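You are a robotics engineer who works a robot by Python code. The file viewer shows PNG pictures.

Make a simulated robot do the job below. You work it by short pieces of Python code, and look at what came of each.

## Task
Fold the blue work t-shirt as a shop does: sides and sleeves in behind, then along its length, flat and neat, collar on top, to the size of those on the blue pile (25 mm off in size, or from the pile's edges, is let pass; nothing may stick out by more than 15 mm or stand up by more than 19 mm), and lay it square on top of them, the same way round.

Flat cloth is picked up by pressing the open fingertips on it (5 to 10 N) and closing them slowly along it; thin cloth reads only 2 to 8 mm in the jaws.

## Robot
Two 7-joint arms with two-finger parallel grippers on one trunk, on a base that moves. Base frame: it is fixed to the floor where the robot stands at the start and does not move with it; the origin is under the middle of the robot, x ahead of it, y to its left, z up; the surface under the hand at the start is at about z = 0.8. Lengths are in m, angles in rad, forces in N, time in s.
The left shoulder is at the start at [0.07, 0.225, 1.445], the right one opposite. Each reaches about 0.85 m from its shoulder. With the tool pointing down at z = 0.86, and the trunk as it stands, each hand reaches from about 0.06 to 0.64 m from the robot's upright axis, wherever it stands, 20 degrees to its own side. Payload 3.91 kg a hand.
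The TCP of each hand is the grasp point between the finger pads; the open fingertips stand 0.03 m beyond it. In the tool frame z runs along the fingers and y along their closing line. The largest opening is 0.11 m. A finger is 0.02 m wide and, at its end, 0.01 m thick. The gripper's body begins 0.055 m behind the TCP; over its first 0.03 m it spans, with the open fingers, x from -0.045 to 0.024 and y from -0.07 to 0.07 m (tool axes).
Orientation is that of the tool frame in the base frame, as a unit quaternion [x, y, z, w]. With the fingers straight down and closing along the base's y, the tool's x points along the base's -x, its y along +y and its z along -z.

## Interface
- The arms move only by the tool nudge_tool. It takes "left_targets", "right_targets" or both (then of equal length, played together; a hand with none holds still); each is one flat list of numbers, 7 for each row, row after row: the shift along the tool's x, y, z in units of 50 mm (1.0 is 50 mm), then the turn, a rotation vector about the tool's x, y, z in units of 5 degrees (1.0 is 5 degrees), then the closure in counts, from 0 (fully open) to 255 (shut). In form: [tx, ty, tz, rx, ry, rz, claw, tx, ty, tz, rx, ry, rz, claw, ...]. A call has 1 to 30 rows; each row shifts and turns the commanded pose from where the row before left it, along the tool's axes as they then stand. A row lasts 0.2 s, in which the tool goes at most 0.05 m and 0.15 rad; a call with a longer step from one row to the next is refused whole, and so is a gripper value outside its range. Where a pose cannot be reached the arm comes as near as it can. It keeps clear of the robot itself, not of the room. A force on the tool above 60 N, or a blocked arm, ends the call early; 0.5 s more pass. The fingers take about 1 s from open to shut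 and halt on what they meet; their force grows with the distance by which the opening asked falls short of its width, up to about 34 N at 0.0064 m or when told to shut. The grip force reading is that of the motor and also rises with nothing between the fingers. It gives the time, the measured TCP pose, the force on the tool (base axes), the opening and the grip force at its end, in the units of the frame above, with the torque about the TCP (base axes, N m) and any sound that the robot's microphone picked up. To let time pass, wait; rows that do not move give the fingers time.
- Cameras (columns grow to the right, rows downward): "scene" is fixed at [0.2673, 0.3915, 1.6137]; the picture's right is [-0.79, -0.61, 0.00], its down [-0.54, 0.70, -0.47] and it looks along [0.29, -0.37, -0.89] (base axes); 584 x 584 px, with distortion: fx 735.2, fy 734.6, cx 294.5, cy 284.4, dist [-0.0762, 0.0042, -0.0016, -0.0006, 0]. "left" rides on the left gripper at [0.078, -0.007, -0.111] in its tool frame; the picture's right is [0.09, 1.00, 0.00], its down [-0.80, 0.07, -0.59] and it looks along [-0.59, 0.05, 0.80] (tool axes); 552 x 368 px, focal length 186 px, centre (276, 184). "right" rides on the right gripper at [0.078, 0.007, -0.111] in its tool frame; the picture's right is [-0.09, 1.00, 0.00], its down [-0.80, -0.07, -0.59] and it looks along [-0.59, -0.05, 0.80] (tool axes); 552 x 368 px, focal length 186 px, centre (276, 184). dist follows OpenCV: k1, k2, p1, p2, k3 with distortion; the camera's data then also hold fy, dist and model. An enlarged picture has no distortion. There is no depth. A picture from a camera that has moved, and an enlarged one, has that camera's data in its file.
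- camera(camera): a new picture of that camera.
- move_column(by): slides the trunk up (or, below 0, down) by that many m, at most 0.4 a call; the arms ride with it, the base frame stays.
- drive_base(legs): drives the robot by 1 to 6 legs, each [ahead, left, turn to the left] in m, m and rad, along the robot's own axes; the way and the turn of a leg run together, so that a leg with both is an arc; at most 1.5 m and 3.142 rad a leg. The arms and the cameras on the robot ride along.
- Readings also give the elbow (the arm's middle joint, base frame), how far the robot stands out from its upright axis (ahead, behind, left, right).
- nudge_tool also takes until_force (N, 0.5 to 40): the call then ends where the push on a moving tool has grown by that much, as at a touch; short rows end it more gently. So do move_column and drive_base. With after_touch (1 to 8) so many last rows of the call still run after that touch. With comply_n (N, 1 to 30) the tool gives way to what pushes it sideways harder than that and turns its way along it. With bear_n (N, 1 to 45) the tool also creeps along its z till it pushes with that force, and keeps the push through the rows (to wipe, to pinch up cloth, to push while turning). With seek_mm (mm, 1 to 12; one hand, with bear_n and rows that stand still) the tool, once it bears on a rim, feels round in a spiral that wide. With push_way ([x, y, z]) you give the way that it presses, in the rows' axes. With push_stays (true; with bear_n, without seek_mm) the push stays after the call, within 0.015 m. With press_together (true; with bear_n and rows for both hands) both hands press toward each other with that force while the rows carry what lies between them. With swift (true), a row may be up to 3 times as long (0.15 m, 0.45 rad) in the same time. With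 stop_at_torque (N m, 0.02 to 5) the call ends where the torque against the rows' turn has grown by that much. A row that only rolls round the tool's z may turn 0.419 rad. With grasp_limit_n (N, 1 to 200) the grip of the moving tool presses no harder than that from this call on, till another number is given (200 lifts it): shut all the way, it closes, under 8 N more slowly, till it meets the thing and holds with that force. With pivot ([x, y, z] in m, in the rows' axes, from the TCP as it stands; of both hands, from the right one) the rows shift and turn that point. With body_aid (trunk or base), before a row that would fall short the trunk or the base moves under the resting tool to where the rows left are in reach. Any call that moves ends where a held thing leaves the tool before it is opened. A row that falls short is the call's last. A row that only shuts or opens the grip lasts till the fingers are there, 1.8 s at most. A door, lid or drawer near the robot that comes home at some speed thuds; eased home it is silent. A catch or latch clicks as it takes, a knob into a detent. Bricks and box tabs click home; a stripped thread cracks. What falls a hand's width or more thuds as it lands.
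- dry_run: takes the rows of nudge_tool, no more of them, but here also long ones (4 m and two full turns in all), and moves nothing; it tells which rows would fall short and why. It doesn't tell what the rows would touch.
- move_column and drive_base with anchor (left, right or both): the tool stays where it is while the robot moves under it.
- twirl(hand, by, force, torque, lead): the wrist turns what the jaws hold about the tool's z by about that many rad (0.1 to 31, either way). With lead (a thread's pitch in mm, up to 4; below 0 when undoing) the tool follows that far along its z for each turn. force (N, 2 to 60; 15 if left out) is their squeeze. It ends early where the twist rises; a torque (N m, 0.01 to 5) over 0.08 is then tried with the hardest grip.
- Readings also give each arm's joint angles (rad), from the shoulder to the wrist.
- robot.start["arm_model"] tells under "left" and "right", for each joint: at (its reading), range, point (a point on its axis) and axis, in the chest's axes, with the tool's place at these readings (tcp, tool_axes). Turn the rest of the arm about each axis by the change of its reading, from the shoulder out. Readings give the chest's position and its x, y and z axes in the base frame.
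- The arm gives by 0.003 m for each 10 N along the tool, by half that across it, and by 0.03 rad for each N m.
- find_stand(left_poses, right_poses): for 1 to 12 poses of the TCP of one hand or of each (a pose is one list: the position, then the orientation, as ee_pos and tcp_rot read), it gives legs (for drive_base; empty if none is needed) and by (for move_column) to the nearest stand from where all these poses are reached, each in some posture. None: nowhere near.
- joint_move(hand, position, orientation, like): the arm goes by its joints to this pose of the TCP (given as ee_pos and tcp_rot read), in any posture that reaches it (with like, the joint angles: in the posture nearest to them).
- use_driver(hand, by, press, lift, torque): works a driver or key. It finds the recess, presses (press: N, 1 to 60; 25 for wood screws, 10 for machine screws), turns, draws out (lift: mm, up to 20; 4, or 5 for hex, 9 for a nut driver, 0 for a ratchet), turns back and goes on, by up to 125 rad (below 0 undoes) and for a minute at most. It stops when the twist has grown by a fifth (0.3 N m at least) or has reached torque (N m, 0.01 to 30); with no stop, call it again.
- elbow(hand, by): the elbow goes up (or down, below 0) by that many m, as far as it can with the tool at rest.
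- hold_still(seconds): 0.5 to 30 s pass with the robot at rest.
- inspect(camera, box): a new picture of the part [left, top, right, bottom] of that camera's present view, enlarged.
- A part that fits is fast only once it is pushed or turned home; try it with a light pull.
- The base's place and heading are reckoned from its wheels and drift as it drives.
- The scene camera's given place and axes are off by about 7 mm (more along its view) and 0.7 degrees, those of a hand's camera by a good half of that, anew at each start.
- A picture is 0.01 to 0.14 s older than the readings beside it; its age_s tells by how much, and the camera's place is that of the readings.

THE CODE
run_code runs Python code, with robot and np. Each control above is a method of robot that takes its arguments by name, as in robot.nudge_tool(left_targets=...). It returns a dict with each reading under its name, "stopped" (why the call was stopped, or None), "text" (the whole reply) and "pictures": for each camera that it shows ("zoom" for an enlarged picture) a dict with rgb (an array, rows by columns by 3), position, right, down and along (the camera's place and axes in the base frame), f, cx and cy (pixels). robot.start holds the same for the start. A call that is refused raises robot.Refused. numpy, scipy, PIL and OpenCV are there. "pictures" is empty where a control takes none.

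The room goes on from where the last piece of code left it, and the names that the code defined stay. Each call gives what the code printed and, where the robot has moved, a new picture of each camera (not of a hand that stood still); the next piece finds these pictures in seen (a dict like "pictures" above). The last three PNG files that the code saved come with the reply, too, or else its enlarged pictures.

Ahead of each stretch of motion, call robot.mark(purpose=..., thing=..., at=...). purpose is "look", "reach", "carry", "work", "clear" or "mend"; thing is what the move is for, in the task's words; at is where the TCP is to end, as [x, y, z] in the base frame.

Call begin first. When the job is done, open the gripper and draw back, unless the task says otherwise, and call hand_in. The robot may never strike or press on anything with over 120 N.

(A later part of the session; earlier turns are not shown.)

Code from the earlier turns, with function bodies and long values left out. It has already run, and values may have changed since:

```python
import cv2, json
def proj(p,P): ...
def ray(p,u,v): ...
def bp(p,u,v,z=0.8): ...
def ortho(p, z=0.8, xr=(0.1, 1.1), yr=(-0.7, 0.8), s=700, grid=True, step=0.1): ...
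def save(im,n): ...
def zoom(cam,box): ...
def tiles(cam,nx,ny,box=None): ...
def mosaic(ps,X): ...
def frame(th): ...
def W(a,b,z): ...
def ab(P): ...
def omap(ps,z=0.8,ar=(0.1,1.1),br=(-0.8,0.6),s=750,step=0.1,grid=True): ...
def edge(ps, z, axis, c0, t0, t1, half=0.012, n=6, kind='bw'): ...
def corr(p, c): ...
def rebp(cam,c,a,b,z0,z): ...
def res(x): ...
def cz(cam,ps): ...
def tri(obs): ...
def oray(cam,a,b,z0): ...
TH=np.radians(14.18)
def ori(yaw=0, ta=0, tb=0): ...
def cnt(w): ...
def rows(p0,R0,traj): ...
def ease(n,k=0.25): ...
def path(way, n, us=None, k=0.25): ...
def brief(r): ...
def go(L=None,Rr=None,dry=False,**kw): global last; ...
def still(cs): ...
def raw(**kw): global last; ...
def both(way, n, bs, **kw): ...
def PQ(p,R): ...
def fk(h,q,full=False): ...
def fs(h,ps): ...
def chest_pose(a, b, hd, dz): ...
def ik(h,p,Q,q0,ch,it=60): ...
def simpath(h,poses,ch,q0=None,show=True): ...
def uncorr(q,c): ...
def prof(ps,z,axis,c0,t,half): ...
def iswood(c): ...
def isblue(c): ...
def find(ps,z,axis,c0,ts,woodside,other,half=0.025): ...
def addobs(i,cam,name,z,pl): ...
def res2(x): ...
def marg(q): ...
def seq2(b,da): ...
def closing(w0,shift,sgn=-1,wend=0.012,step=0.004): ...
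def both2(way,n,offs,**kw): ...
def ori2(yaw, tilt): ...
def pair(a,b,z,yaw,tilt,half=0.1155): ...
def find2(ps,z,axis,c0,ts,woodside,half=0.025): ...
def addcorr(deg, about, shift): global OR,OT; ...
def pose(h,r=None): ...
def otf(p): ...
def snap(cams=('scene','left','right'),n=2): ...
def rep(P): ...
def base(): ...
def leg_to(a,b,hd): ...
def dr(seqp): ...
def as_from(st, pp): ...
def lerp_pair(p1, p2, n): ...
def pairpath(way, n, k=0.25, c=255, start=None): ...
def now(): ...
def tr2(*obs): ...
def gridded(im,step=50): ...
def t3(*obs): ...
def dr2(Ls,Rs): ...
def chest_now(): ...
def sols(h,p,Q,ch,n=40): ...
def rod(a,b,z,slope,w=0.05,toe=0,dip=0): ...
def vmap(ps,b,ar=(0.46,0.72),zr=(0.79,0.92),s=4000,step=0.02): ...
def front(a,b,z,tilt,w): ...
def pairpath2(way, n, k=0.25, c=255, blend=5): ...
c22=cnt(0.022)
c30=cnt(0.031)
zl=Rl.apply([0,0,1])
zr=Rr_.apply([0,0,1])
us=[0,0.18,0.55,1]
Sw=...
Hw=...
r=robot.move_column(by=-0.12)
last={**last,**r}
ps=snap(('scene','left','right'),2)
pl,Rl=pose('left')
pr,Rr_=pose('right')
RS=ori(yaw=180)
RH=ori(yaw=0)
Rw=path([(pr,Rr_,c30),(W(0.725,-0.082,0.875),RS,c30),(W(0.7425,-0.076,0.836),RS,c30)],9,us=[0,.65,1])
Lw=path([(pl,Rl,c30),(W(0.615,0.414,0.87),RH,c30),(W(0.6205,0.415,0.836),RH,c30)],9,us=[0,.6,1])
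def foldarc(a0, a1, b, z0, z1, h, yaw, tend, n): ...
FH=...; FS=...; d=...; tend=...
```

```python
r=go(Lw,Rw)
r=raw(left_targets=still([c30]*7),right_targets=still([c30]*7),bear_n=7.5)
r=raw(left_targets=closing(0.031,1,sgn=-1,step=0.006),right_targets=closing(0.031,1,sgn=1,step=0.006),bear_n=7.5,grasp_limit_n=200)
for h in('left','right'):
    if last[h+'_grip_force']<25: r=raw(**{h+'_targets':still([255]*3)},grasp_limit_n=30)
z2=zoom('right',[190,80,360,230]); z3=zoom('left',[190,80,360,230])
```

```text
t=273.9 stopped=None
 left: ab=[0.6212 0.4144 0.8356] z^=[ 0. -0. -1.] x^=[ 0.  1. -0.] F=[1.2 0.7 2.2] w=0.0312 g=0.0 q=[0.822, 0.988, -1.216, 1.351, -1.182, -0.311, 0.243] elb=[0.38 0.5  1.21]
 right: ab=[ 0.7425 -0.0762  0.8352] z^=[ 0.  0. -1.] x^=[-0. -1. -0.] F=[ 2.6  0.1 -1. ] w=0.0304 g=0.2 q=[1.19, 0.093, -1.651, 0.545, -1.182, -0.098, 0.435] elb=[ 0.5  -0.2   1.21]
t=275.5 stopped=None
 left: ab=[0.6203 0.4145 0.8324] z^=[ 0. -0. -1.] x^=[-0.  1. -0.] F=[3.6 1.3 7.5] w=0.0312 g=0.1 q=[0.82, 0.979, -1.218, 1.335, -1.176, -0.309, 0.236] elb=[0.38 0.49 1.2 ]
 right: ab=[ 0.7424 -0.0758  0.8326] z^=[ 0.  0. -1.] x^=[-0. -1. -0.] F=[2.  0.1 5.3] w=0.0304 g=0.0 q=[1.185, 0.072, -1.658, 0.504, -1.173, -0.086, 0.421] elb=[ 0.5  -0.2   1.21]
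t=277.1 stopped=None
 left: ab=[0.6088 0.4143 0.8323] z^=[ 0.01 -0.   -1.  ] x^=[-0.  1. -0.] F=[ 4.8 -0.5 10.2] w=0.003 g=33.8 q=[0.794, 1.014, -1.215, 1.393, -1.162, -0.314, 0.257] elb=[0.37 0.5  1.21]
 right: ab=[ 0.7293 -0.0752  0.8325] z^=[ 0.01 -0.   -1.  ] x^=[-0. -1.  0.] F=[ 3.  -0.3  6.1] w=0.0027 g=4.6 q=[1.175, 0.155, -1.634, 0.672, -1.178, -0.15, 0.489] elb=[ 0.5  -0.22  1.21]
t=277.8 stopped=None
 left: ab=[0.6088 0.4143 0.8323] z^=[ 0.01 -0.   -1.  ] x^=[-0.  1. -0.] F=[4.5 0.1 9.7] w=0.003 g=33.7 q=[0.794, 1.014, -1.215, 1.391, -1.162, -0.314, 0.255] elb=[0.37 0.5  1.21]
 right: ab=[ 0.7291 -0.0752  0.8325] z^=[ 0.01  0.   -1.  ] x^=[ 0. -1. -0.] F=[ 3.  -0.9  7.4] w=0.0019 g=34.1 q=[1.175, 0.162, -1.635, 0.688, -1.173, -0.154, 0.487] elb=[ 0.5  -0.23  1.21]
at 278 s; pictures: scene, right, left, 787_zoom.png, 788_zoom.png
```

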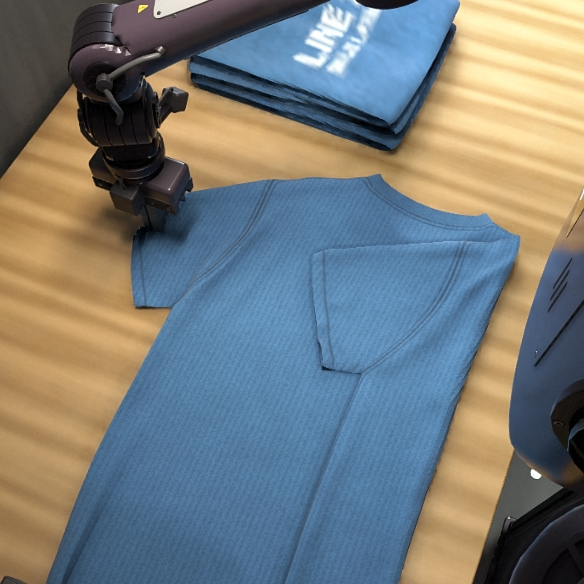

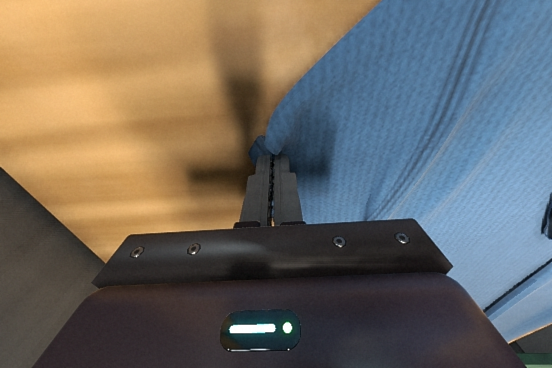

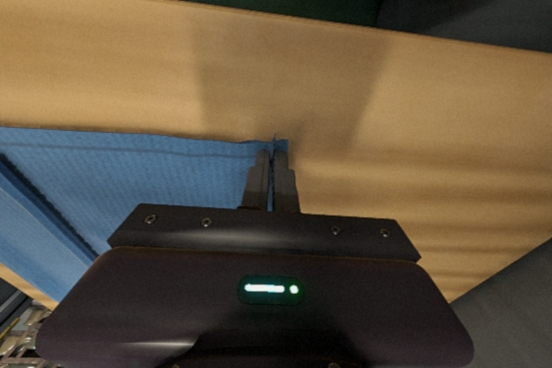

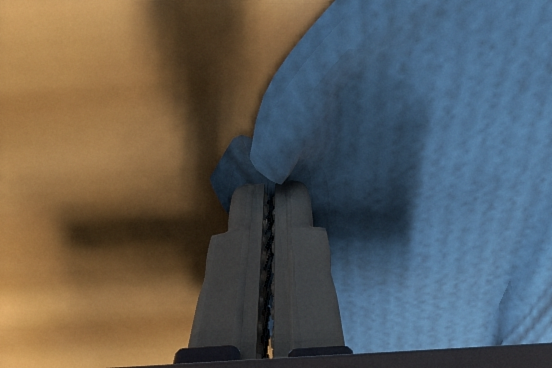

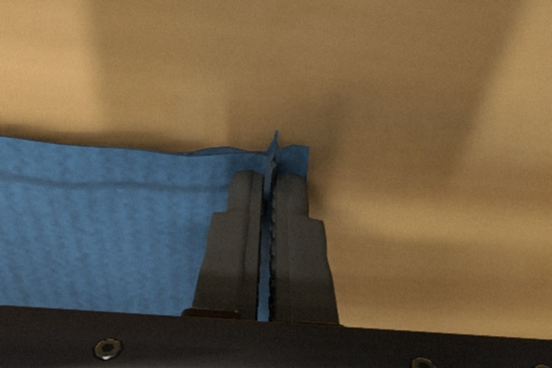

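```python
FS=foldarc(0.729,0.406,-0.0755,0.803,0.824,0.135,180,35,26); FH=foldarc(0.609,0.508,0.4145,0.803,0.819,0.038,0,35,26)
d=go(FH,FS,dry=True)
if 'every row' in d['text']:
    robot.mark(purpose="work",thing="blue work t-shirt: fold the second side and sleeve onto its back",at=rep(FS[-1][0]))
    r=go(FH,FS)
    ps=snap(('scene','left','right'),2)
    save(omap(ps['scene'],z=0.81,ar=(0.2,0.7),br=(-0.35,0.4),s=1300,step=0.05),'m_scene.png')
    save(omap(ps['left'],z=0.81,ar=(0.25,0.65),br=(0.25,0.5),s=2000,step=0.02),'m_left.png')
```

```text
every row is in reach
t=286.8 stopped=None
 left: ab=[0.4892 0.4151 0.8405] z^=[ 0.57 -0.   -0.82] x^=[0. 1. 0.] F=[ 2.  -1.2  4.1] w=0.003 g=34.2 q=[0.281, 1.51, -1.475, 2.023, 0.267, -0.506, -0.126] elb=[0.25 0.56 1.29]
 right: ab=[ 0.3888 -0.0743  0.8474] z^=[ 0.57  0.   -0.82] x^=[-0. -1. -0.] F=[ 1.2 -0.2 -0.7] w=0.0019 g=33.7 q=[1.154, 0.403, -2.419, 2.162, -0.82, -1.45, 1.576] elb=[ 0.47 -0.3   1.2 ]
at 287 s; pictures: scene, right, left, m_scene.png, m_left.png
```

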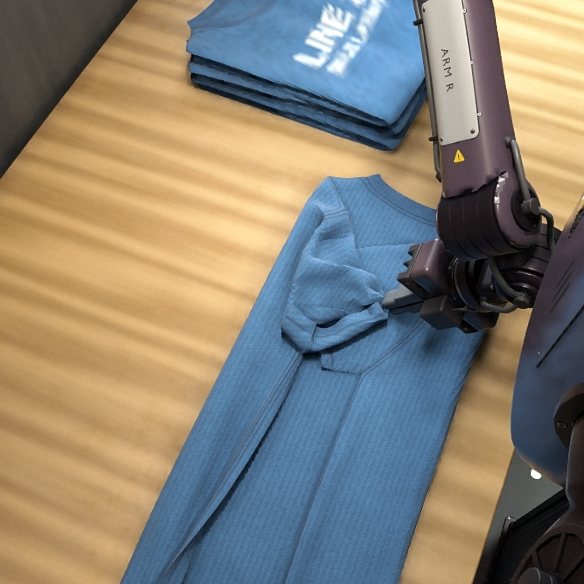

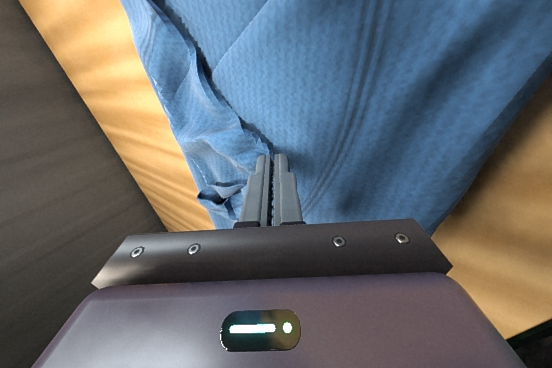

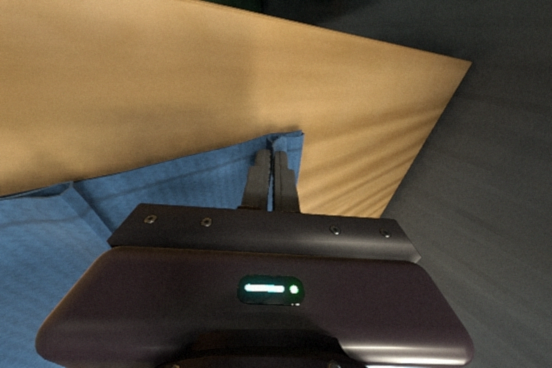

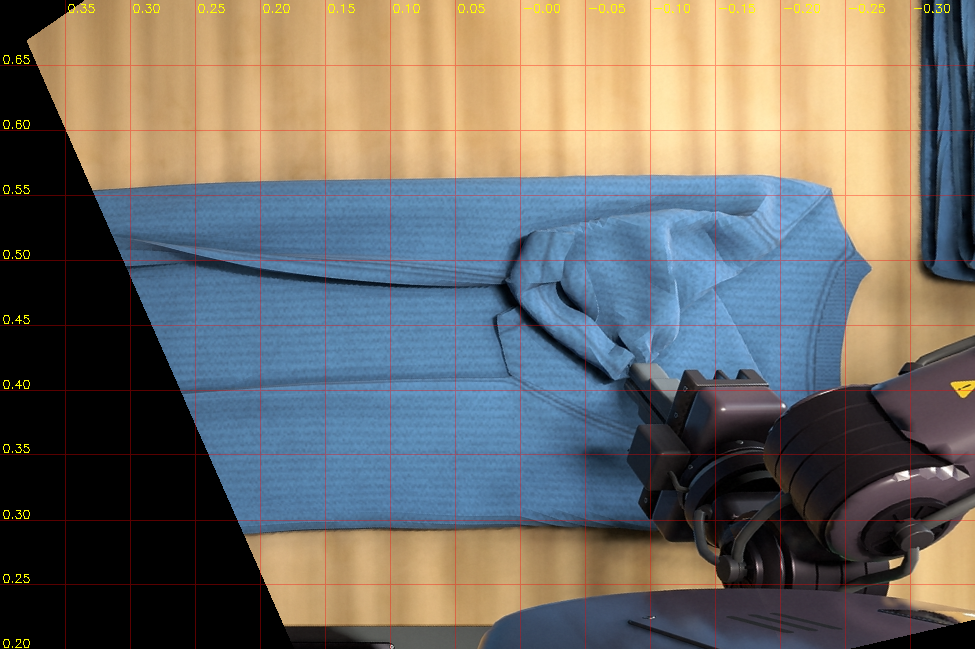

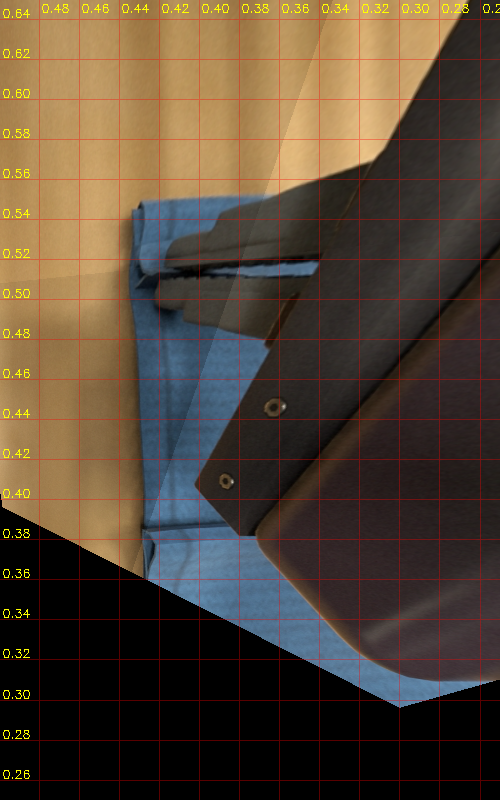

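```python
z1=zoom('scene',[250,170,450,370]); z2=zoom('right',[110,20,380,230]); z3=zoom('scene',[110,330,364,584])
```

```text
at 287 s; pictures: 805_zoom.png, 806_zoom.png, 807_zoom.png
```

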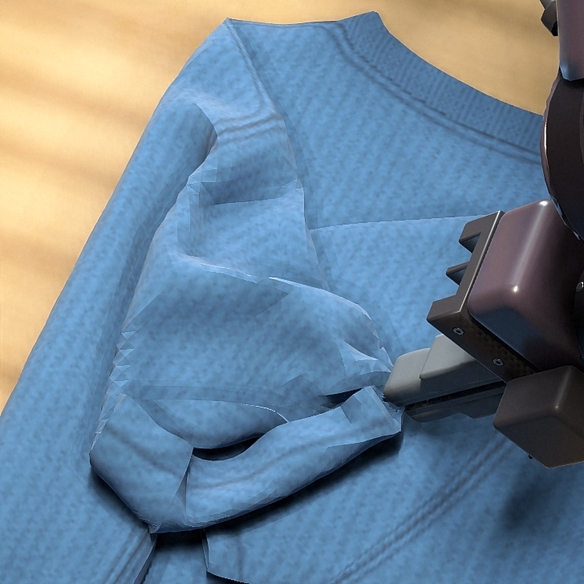

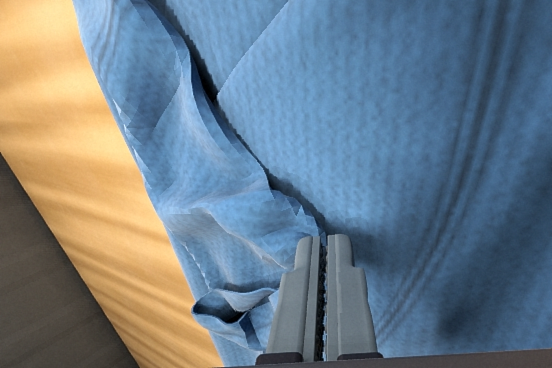

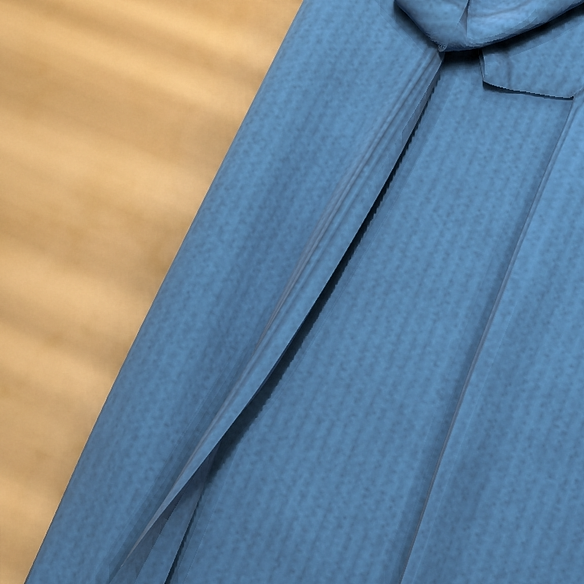

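```python
pl,Rl=pose('left'); pr,Rr_=pose('right')
Rw=path([(pr,Rr_,255),(pr+W(-0.008,0.001,0.012),Rr_,255),(pr+W(-0.016,0.002,0.0),Rr_,255)],7)
Lw=path([(pl,Rl,255),(pl+W(-0.004,0.0,0.0),Rl,255)],7)
p1=Rw[-1][0]; l1=Lw[-1][0]; zt=Rr_.apply([0,0,1])
Rw2=[(p1,Rr_,c22)]+path([(p1,Rr_,c22),(p1+W(-0.022,0.002,0.008),ori(yaw=180,ta=26),c22),(p1+W(-0.012,-0.01,0.075),ori(yaw=180,ta=8),c22)],10)
Lw2=[(l1,Rl,c22)]+path([(l1,Rl,c22),(l1+W(-0.028,0.0,0.016),ori(yaw=0,ta=28),c22),(l1+W(-0.04,0.0,0.09),ori(yaw=0,ta=10),c22)],10)
d=go(Lw+Lw2,Rw+Rw2,dry=True)
if 'every row' in d['text']:
    r=go(Lw,Rw)
    robot.mark(purpose="clear",thing="blue work t-shirt: second side",at=rep(Rw2[-1][0]))
    r=go(Lw2,Rw2,grasp_limit_n=200)
    ps=snap(('scene','left','right'),2)
    save(omap(ps['scene'],z=0.81,ar=(0.2,0.7),br=(-0.35,0.4),s=1300,step=0.05),'m_scene.png')
    save(omap(ps['left'],z=0.81,ar=(0.25,0.65),br=(0.25,0.5),s=2000,step=0.02),'m_left.png')
    save(zoom('scene',[250,170,450,370])['rgb'],'z.png')
```

```text
every row is in reach
t=288.7 stopped=None
 left: ab=[0.4847 0.4146 0.841 ] z^=[ 0.57 -0.   -0.82] x^=[0. 1. 0.] F=[ 3.  -1.1  2.5] w=0.003 g=33.9 q=[0.272, 1.517, -1.48, 2.032, 0.284, -0.508, -0.134] elb=[0.25 0.56 1.29]
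 right: ab=[ 0.3727 -0.0723  0.8467] z^=[ 0.57  0.   -0.82] x^=[-0. -1. -0.] F=[ 3.  -0.1  0.6] w=0.0019 g=34.0 q=[1.096, 0.417, -2.405, 2.168, -0.817, -1.506, 1.553] elb=[ 0.47 -0.31  1.18]
t=292.8 stopped=None
 left: ab=[0.4455 0.415  0.9297] z^=[ 0.17 -0.   -0.98] x^=[0. 1. 0.] F=[2.4 0.  0.3] w=0.022 g=0.0 q=[0.499, 1.74, -1.185, 2.281, -0.768, -0.379, 0.436] elb=[0.23 0.56 1.36]
 right: ab=[ 0.3609 -0.0818  0.9231] z^=[ 0.14 -0.   -0.99] x^=[ 0. -1.  0.] F=[ 1.7  0.4 -1.4] w=0.022 g=0.0 q=[1.258, 0.609, -2.03, 2.428, -1.377, -0.792, 1.81] elb=[ 0.46 -0.35  1.24]
at 293 s; pictures: scene, right, left, m_scene.png, m_left.png, z.png
```

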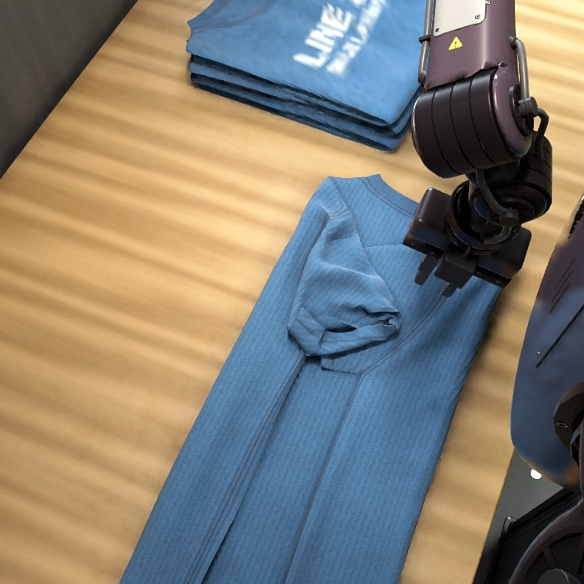

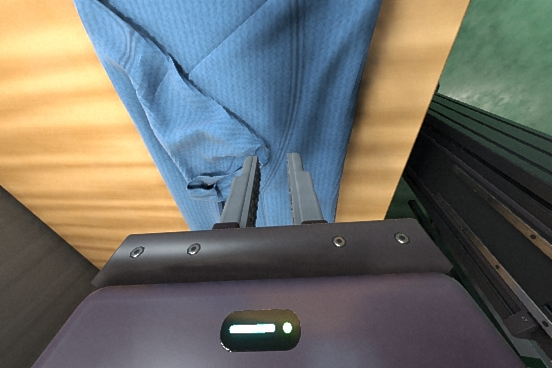

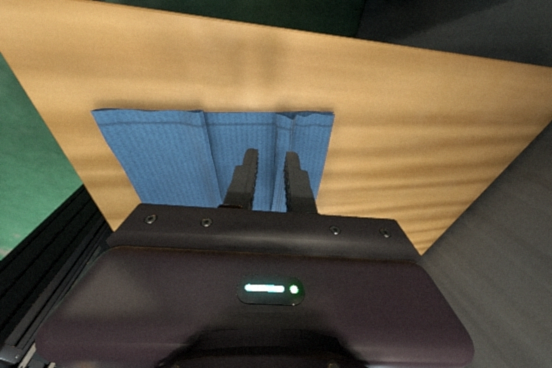

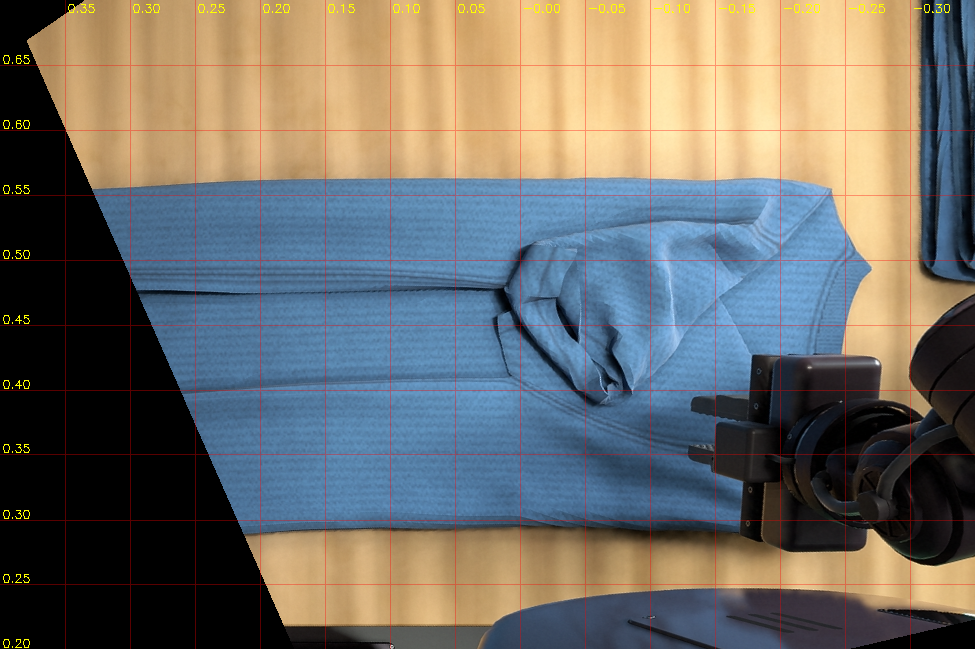

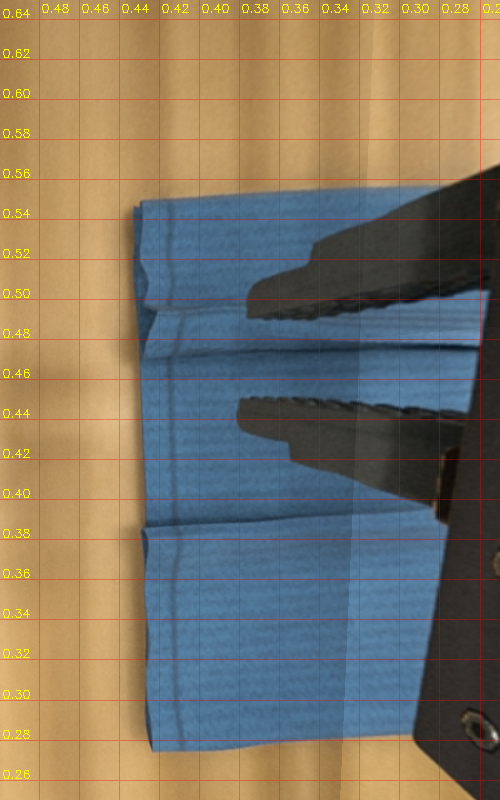

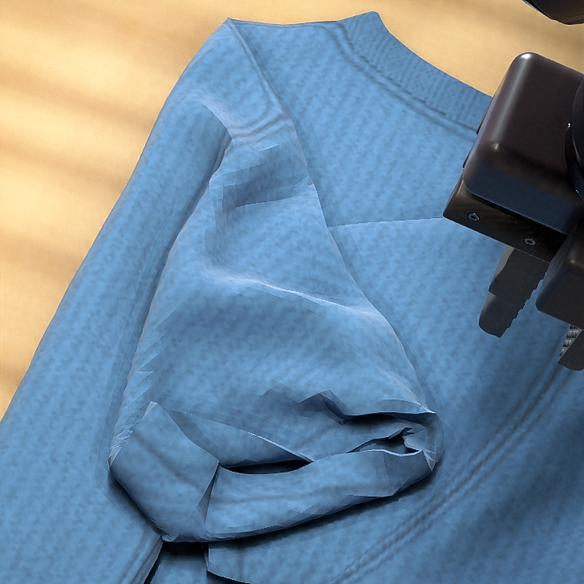

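```python
zs=zoom('scene',[270,250,410,390]); zr=zoom('right',[150,100,300,220])
print(zr['rgb'].shape)
save(gridded(zs['rgb']),'a.png'); save(gridded(zr['rgb']),'b.png')
```

```text
(368, 552, 3)
at 293 s; pictures: a.png, b.png
```

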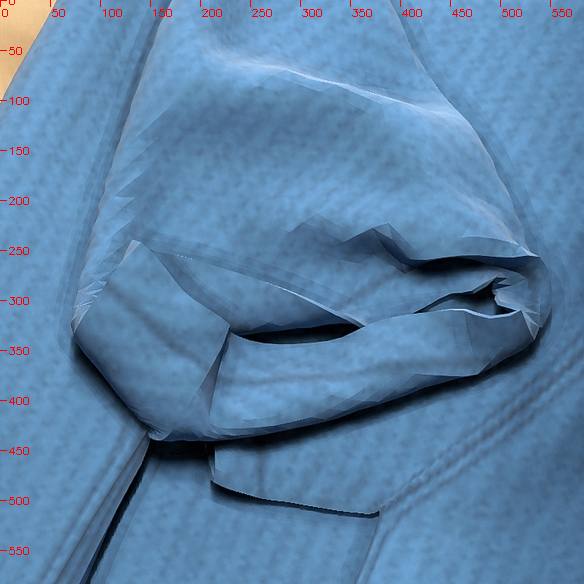

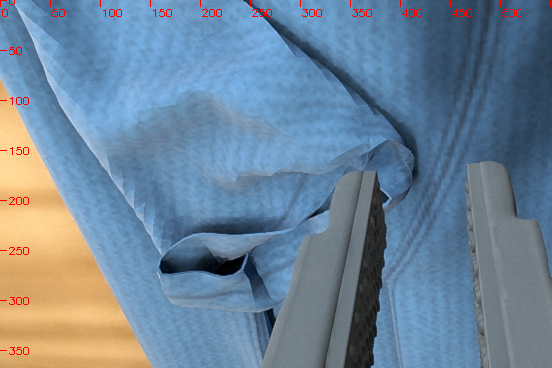

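```python
S_=cz('scene',[zs])[0]; R_=otf(cz('right',[zr])[0])
for nm,a_,b_ in (('junction',(230,328),(248,257)),('far corner',(133,240),(160,268)),('tip',(540,257),(388,140))):
    print(nm,t3((S_,*a_),(R_,*b_)))
```

```text
junction ([0.465, -0.016, 0.835], [0.003, 0.003])
far corner ([0.497, -0.022, 0.852], [0.0036, 0.0036])
tip ([0.392, -0.072, 0.836], [0.0029, 0.0029])
at 293 s; pictures: none, as the robot has not moved
```

```python
pr,Rr_=pose('right')
zt=0.03
st=[(0.485,-0.085,0.865,214,0.046),(0.475,-0.075,0.826,218,0.050),(0.45,-0.053,0.821,220,0.058),(0.415,-0.03,0.821,228,0.08),(0.382,-0.008,0.822,235,0.105),(0.365,0.002,0.85,235,0.105)]
way=[(pr,Rr_,c22)]+[(W(a,b,z+zt),ori(yaw=y),cnt(w)) for a,b,z,y,w in st]
d=go(None,way[1:],dry=True)
im=omap(ps['scene'],z=0.83,ar=(0.3,0.6),br=(-0.2,0.1),s=3000,step=0.02)
for a,b,z,y,w in st:
    for sg in(-1,1):
        yy=np.array([np.cos(np.radians(y)),np.sin(np.radians(y))]); xx=np.array([-yy[1],yy[0]])
        c=np.array([a+0.006,b-0.009])+sg*(w/2+0.005)*yy
        pts=[c+i*0.005*yy+j*0.01*xx for i,j in((-1,-1),(-1,1),(1,1),(1,-1))]
        cv2.polylines(im,[np.array([[(0.1-q[1])*3000,(0.6-q[0])*3000] for q in pts],np.int32)],True,(255,255,0),1)
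save(im,'a.png')
```

```text
every row is in reach
at 293 s; pictures: scene, a.png
```

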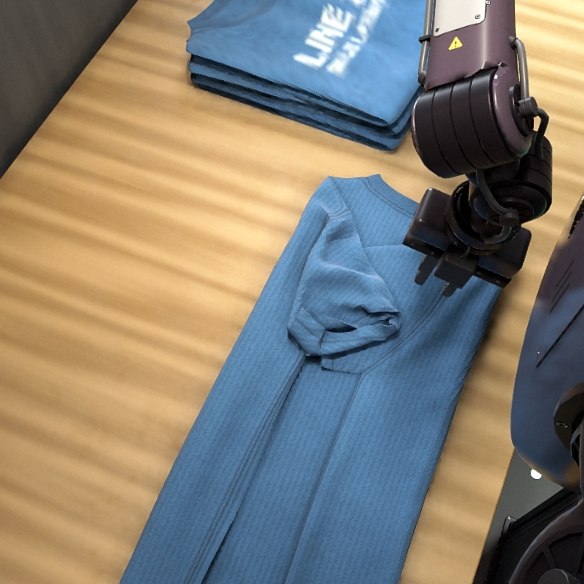

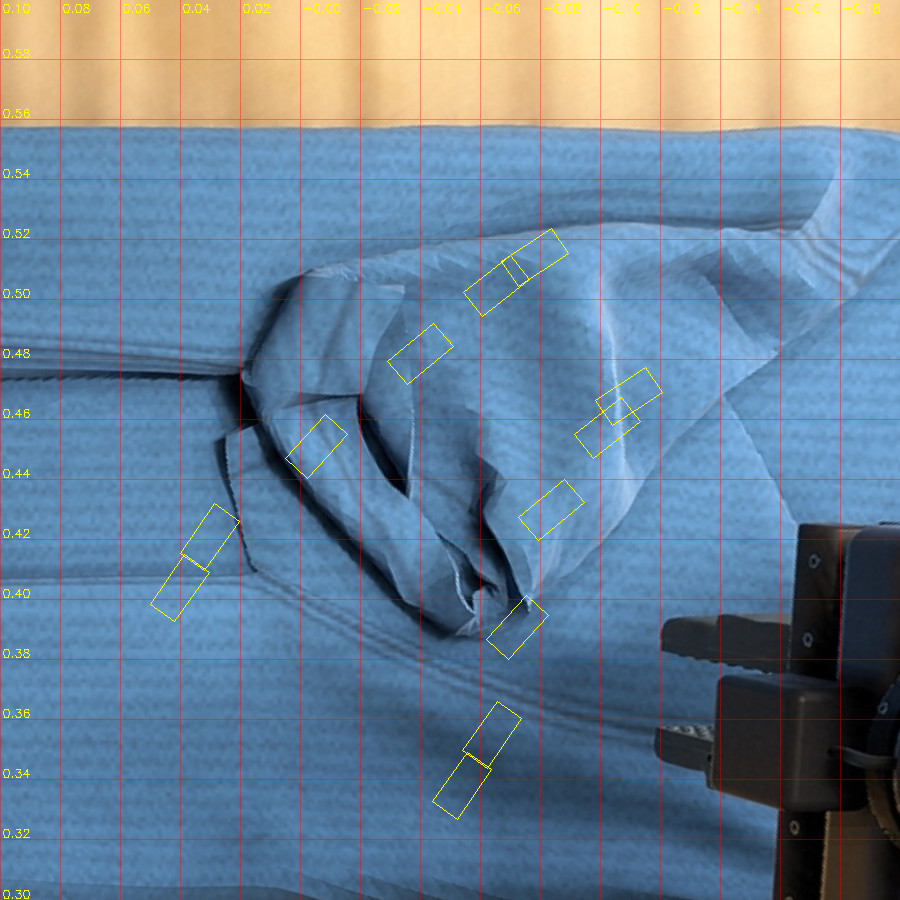

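```python
st=[(0.485,-0.08,0.868,212,0.044),(0.478,-0.07,0.828,216,0.046),(0.4525,-0.0435,0.821,218,0.050),(0.4205,-0.021,0.821,226,0.073),(0.382,-0.006,0.822,234,0.105),(0.365,0.004,0.85,235,0.105)]
way=[(pr,Rr_,c22)]+[(W(a,b,z+zt),ori(yaw=y),cnt(w)) for a,b,z,y,w in st]
Rw=path(way[:5],22,us=[0,0.36,0.56,0.77,1],k=0.15)
robot.mark(purpose="mend",thing="blue work t-shirt: brush the turned-back cuff flat",at=rep(way[5][0]))
r=go(None,Rw)
save(zoom('scene',[250,190,450,390])['rgb'],'z.png')
```

```text
t=298.3 stopped=None
 left: ab=[0.4459 0.4146 0.9299] z^=[ 0.17 -0.   -0.98] x^=[0. 1. 0.] F=[3.3 0.4 1.7] w=0.022 g=0.0 q=[0.501, 1.738, -1.185, 2.283, -0.77, -0.38, 0.438] elb=[0.23 0.56 1.36]
 right: ab=[ 0.4203 -0.0217  0.8501] z^=[-0.01 -0.01 -1.  ] x^=[ 0.72 -0.7   0.  ] F=[ 1.5  0.7 -0.4] w=0.0718 g=0.1 q=[1.264, 0.4, -2.065, 1.979, -1.105, -0.494, 0.717] elb=[ 0.49 -0.3   1.23]
at 298 s; pictures: scene, right, z.png
```

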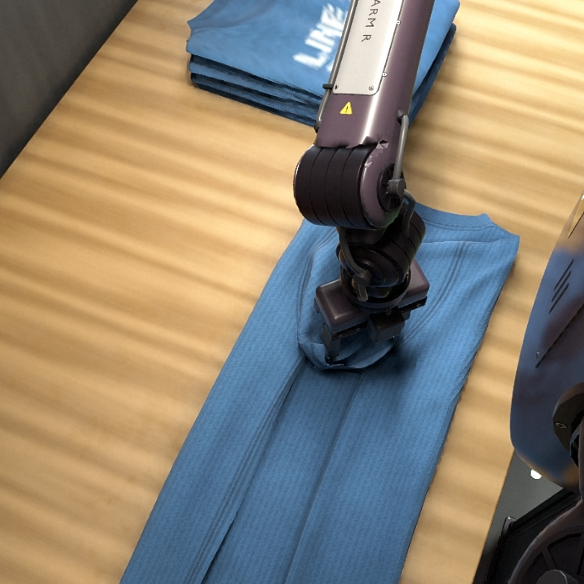

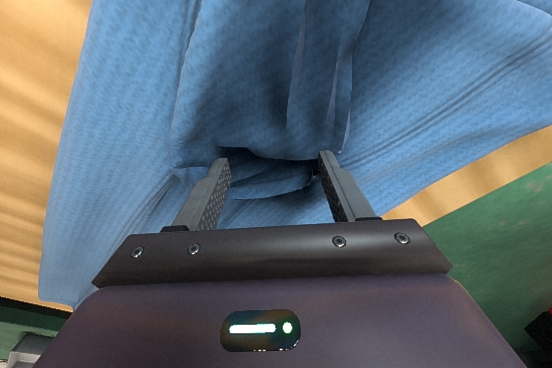

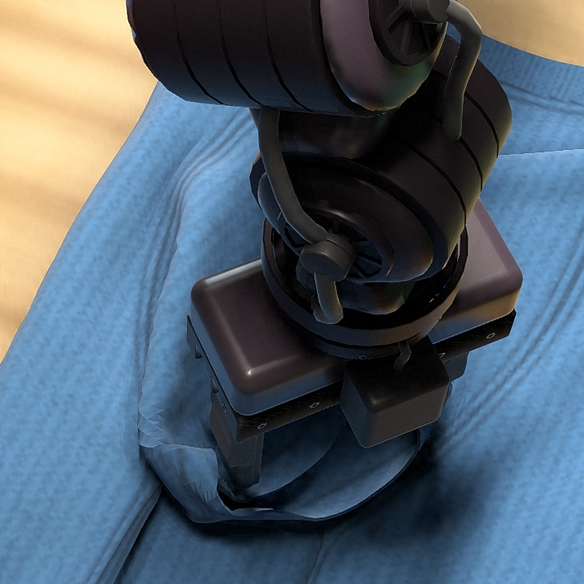

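```python
pr,Rr_=pose('right')
way=[(pr,Rr_,cnt(0.073)),(W(0.392,-0.004,0.851),ori(yaw=232),cnt(0.098)),(W(0.372,0.006,0.853),ori(yaw=235),cnt(0.108)),(W(0.362,0.008,0.875),ori(yaw=235),cnt(0.108)),(W(0.385,-0.08,0.97),ori(yaw=215),cnt(0.08))]
Rw=path(way,20,us=[0,0.27,0.47,0.6,1],k=0.15)
d=go(None,Rw,dry=True)
if 'every row' in d['text']:
    r=go(None,Rw)
    ps=snap(('scene',),2)
    save(omap(ps['scene'],z=0.81,ar=(0.2,0.7),br=(-0.35,0.4),s=1300,step=0.05),'m_scene.png')
    save(zoom('scene',[250,190,450,390])['rgb'],'z.png')
```

```text
every row is in reach
t=302.7 stopped=None
 left: ab=[0.4459 0.4146 0.9299] z^=[ 0.17 -0.   -0.98] x^=[0. 1. 0.] F=[1.4 2.5 2.3] w=0.022 g=0.0 q=[0.501, 1.738, -1.185, 2.281, -0.77, -0.379, 0.438] elb=[0.23 0.56 1.36]
 right: ab=[ 0.3845 -0.0803  0.9699] z^=[ 0.    0.01 -1.  ] x^=[ 0.58 -0.82 -0.  ] F=[ 1.3  0.7 -0.9] w=0.0798 g=0.1 q=[1.564, 0.649, -2.019, 2.471, -1.272, -0.361, 1.134] elb=[ 0.47 -0.36  1.31]
at 303 s; pictures: scene, right, m_scene.png, z.png
```

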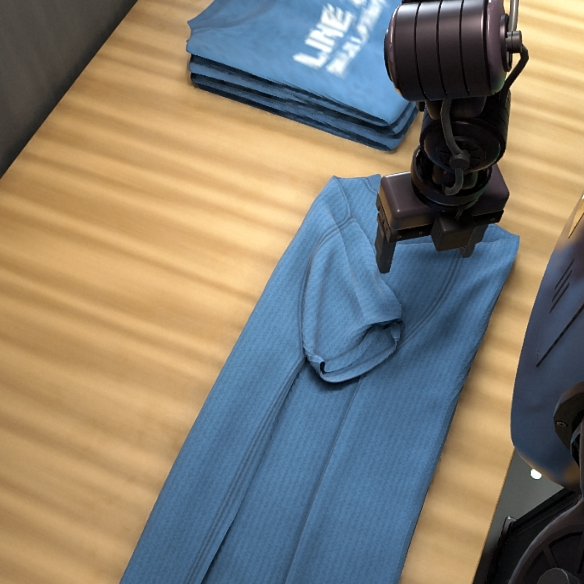

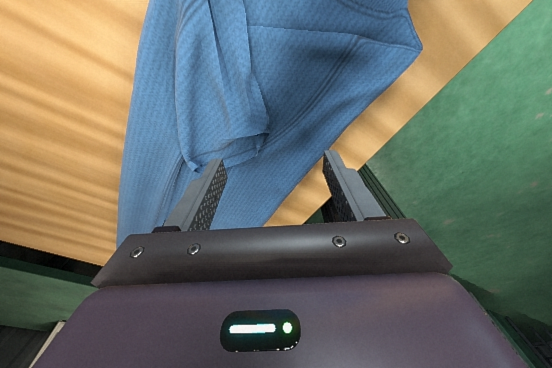

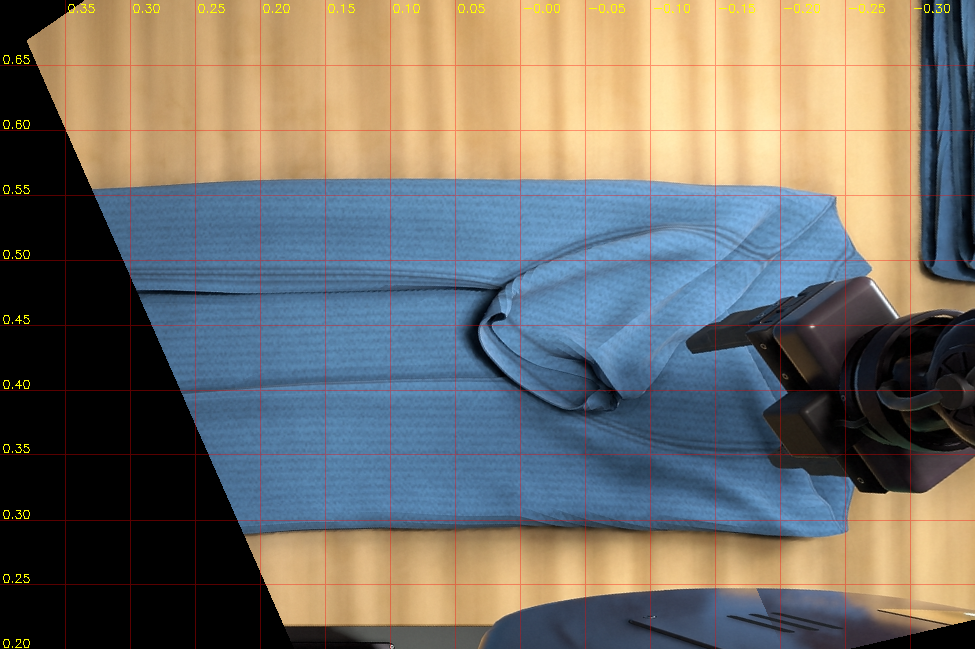

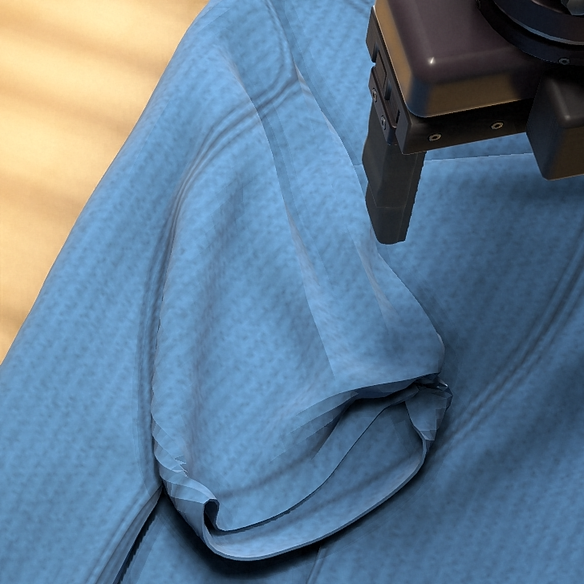

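```python
zs=zoom('scene',[305,285,415,395]); zr=zoom('right',[170,90,300,190])
S_=cz('scene',[zs])[0]; R_=otf(cz('right',[zr])[0])
save(gridded(zs['rgb']),'a.png'); save(gridded(zr['rgb']),'b.png')
```

```text
at 303 s; pictures: a.png, b.png
```

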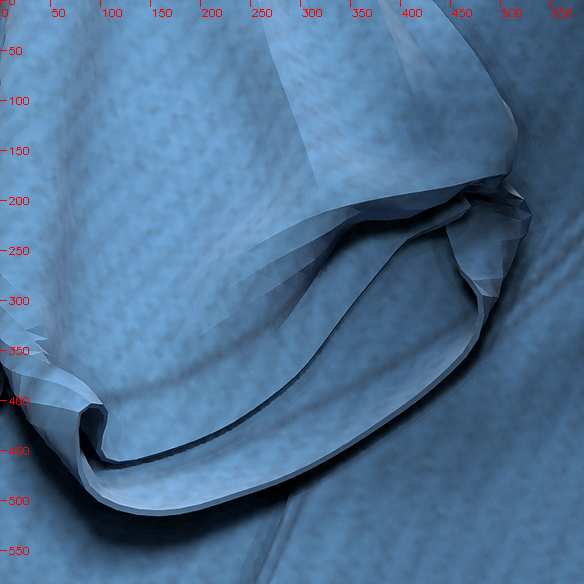

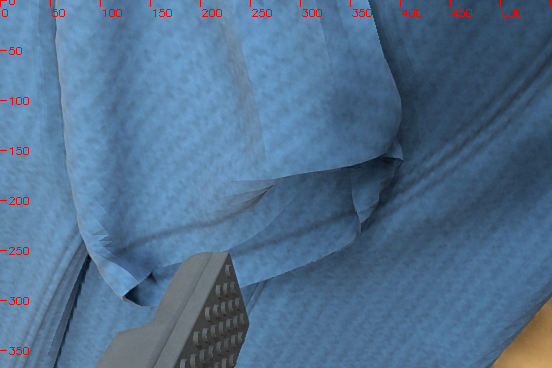

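```python
for nm,a_,b_ in (('pleat corner',(510,172),(398,145)),('lip corner',(487,295),(360,235)),('underarm crest',(90,405),(140,282)),('crest2',(80,410),(123,295)),('pleat mid',(320,190),(265,170)),('fold tip',(447,228),(350,172))):
    print(nm,t3((S_,*a_),(R_,*b_)))
zs2=cz('scene',[zoom('scene',[440,190,540,290])])[0]; zr2=otf(cz('right',[zoom('right',[340,0,460,90])])[0])
save(gridded(zs2['rgb']),'a.png'); save(gridded(zr2['rgb']),'b.png')
```

```text
pleat corner ([0.39, -0.068, 0.835], [0.0012, 0.0012])
lip corner ([0.385, -0.034, 0.844], [0.0001, 0.0001])
underarm crest ([0.452, 0.026, 0.848], [0.0018, 0.0018])
crest2 ([0.454, 0.031, 0.854], [0.0005, 0.0005])
pleat mid ([0.426, -0.041, 0.847], [0.0006, 0.0006])
fold tip ([0.399, -0.05, 0.834], [0.0002, 0.0002])
at 303 s; pictures: a.png, b.png
```

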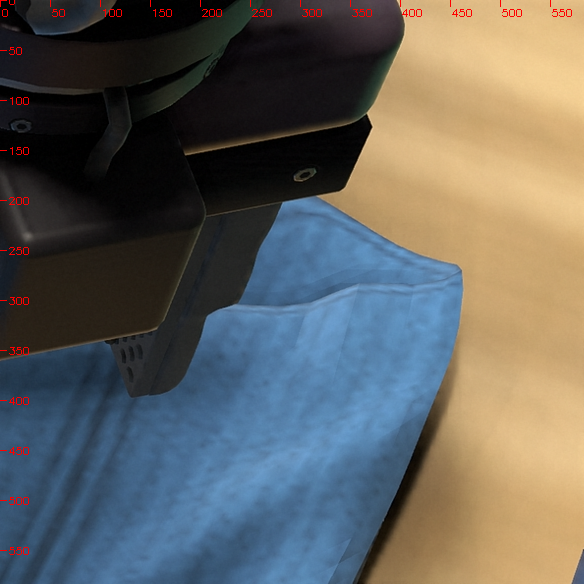

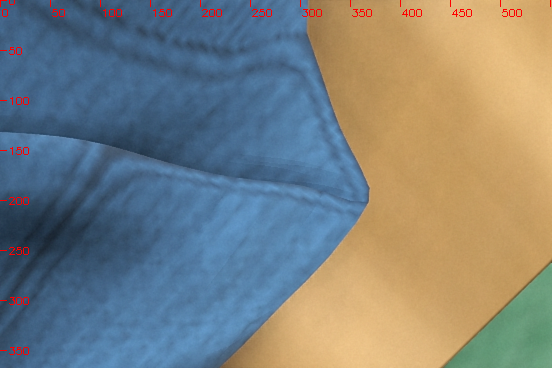

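```python
print('corner before',t3((zs2,462,268),(zr2,368,190)))
addcorr(0,(0.4,0.0),(0.005,-0.009))
zr=zoom('right',[170,90,300,190]); R_=otf(cz('right',[zr])[0]); zr2=otf(cz('right',[zoom('right',[340,0,460,90])])[0])
print('corner after',t3((zs2,462,268),(zr2,368,190)))
for nm,a_,b_ in (('pleat corner',(510,172),(398,145)),('lip corner',(487,295),(360,235)),('underarm crest',(90,405),(140,282)),('crest2',(80,410),(123,295)),('pleat mid',(320,190),(265,170)),('fold tip',(447,228),(350,172))):
    print(nm,t3((S_,*a_),(R_,*b_)))
ps=snap(('scene','right'),2)
a1=omap(ps['scene'],z=0.8,ar=(0.15,0.65),br=(-0.25,0.15),s=1400,step=0.05); a2=omap(ps['right'],z=0.8,ar=(0.15,0.65),br=(-0.25,0.15),s=1400,step=0.05)
save(np.hstack([a1,a2]),'a.png')
```

```text
corner before ([0.295, -0.227, 0.842], [0.0028, 0.0028])
corner after ([0.293, -0.24, 0.826], [0.0013, 0.0013])
pleat corner ([0.392, -0.073, 0.823], [0.0002, 0.0002])
lip corner ([0.387, -0.038, 0.834], [0.0016, 0.0016])
underarm crest ([0.455, 0.023, 0.84], [0.0007, 0.0007])
crest2 ([0.457, 0.027, 0.846], [0.002, 0.002])
pleat mid ([0.429, -0.045, 0.837], [0.0016, 0.0016])
fold tip ([0.401, -0.055, 0.823], [0.0015, 0.0015])
at 303 s; pictures: a.png
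```

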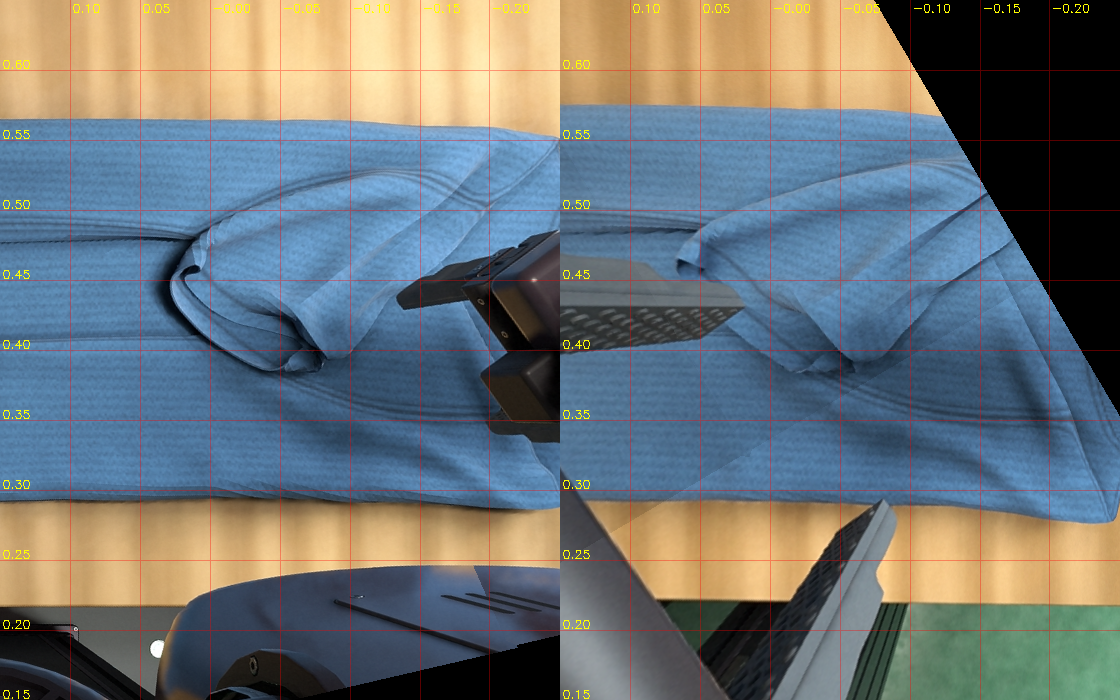

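```python
pr,Rr_=pose('right')
dd=np.array([-0.72,-0.694]); q0=np.array([0.407,-0.037]); qo=q0+0.078*dd
def pk(s,z):
    w=0.078-s; c=qo-dd*w/2
    return (W(c[0],c[1],z+0.03),ori(yaw=224),cnt(w))
Rw=path([(pr,Rr_,cnt(0.08)),pk(0,0.86),pk(0,0.816)],10,us=[0,0.6,1])+[pk(s,0.815) for s in np.linspace(0.005,0.04,8)]
d=go(None,Rw,dry=True)
if 'every row' in d['text']:
    r=go(None,Rw)
    save(zoom('scene',[250,190,450,390])['rgb'],'z.png'); save(zoom('right',[130,50,400,230])['rgb'],'z2.png')
```

```text
every row is in reach
t=306.6 stopped=None
 left: ab=[0.451  0.4055 0.9299] z^=[ 0.17 -0.   -0.98] x^=[0. 1. 0.] F=[0.7 0.3 2.1] w=0.022 g=0.0 q=[0.499, 1.738, -1.185, 2.281, -0.77, -0.38, 0.438] elb=[0.23 0.56 1.36]
 right: ab=[ 0.3647 -0.0782  0.8451] z^=[-0. -0. -1.] x^=[ 0.69 -0.72  0.  ] F=[ 1.4 -0.7 -0.6] w=0.0376 g=0.4 q=[1.271, 0.517, -2.236, 2.159, -0.984, -0.649, 0.756] elb=[ 0.48 -0.33  1.23]
at 307 s; pictures: scene, right, z.png, z2.png
```

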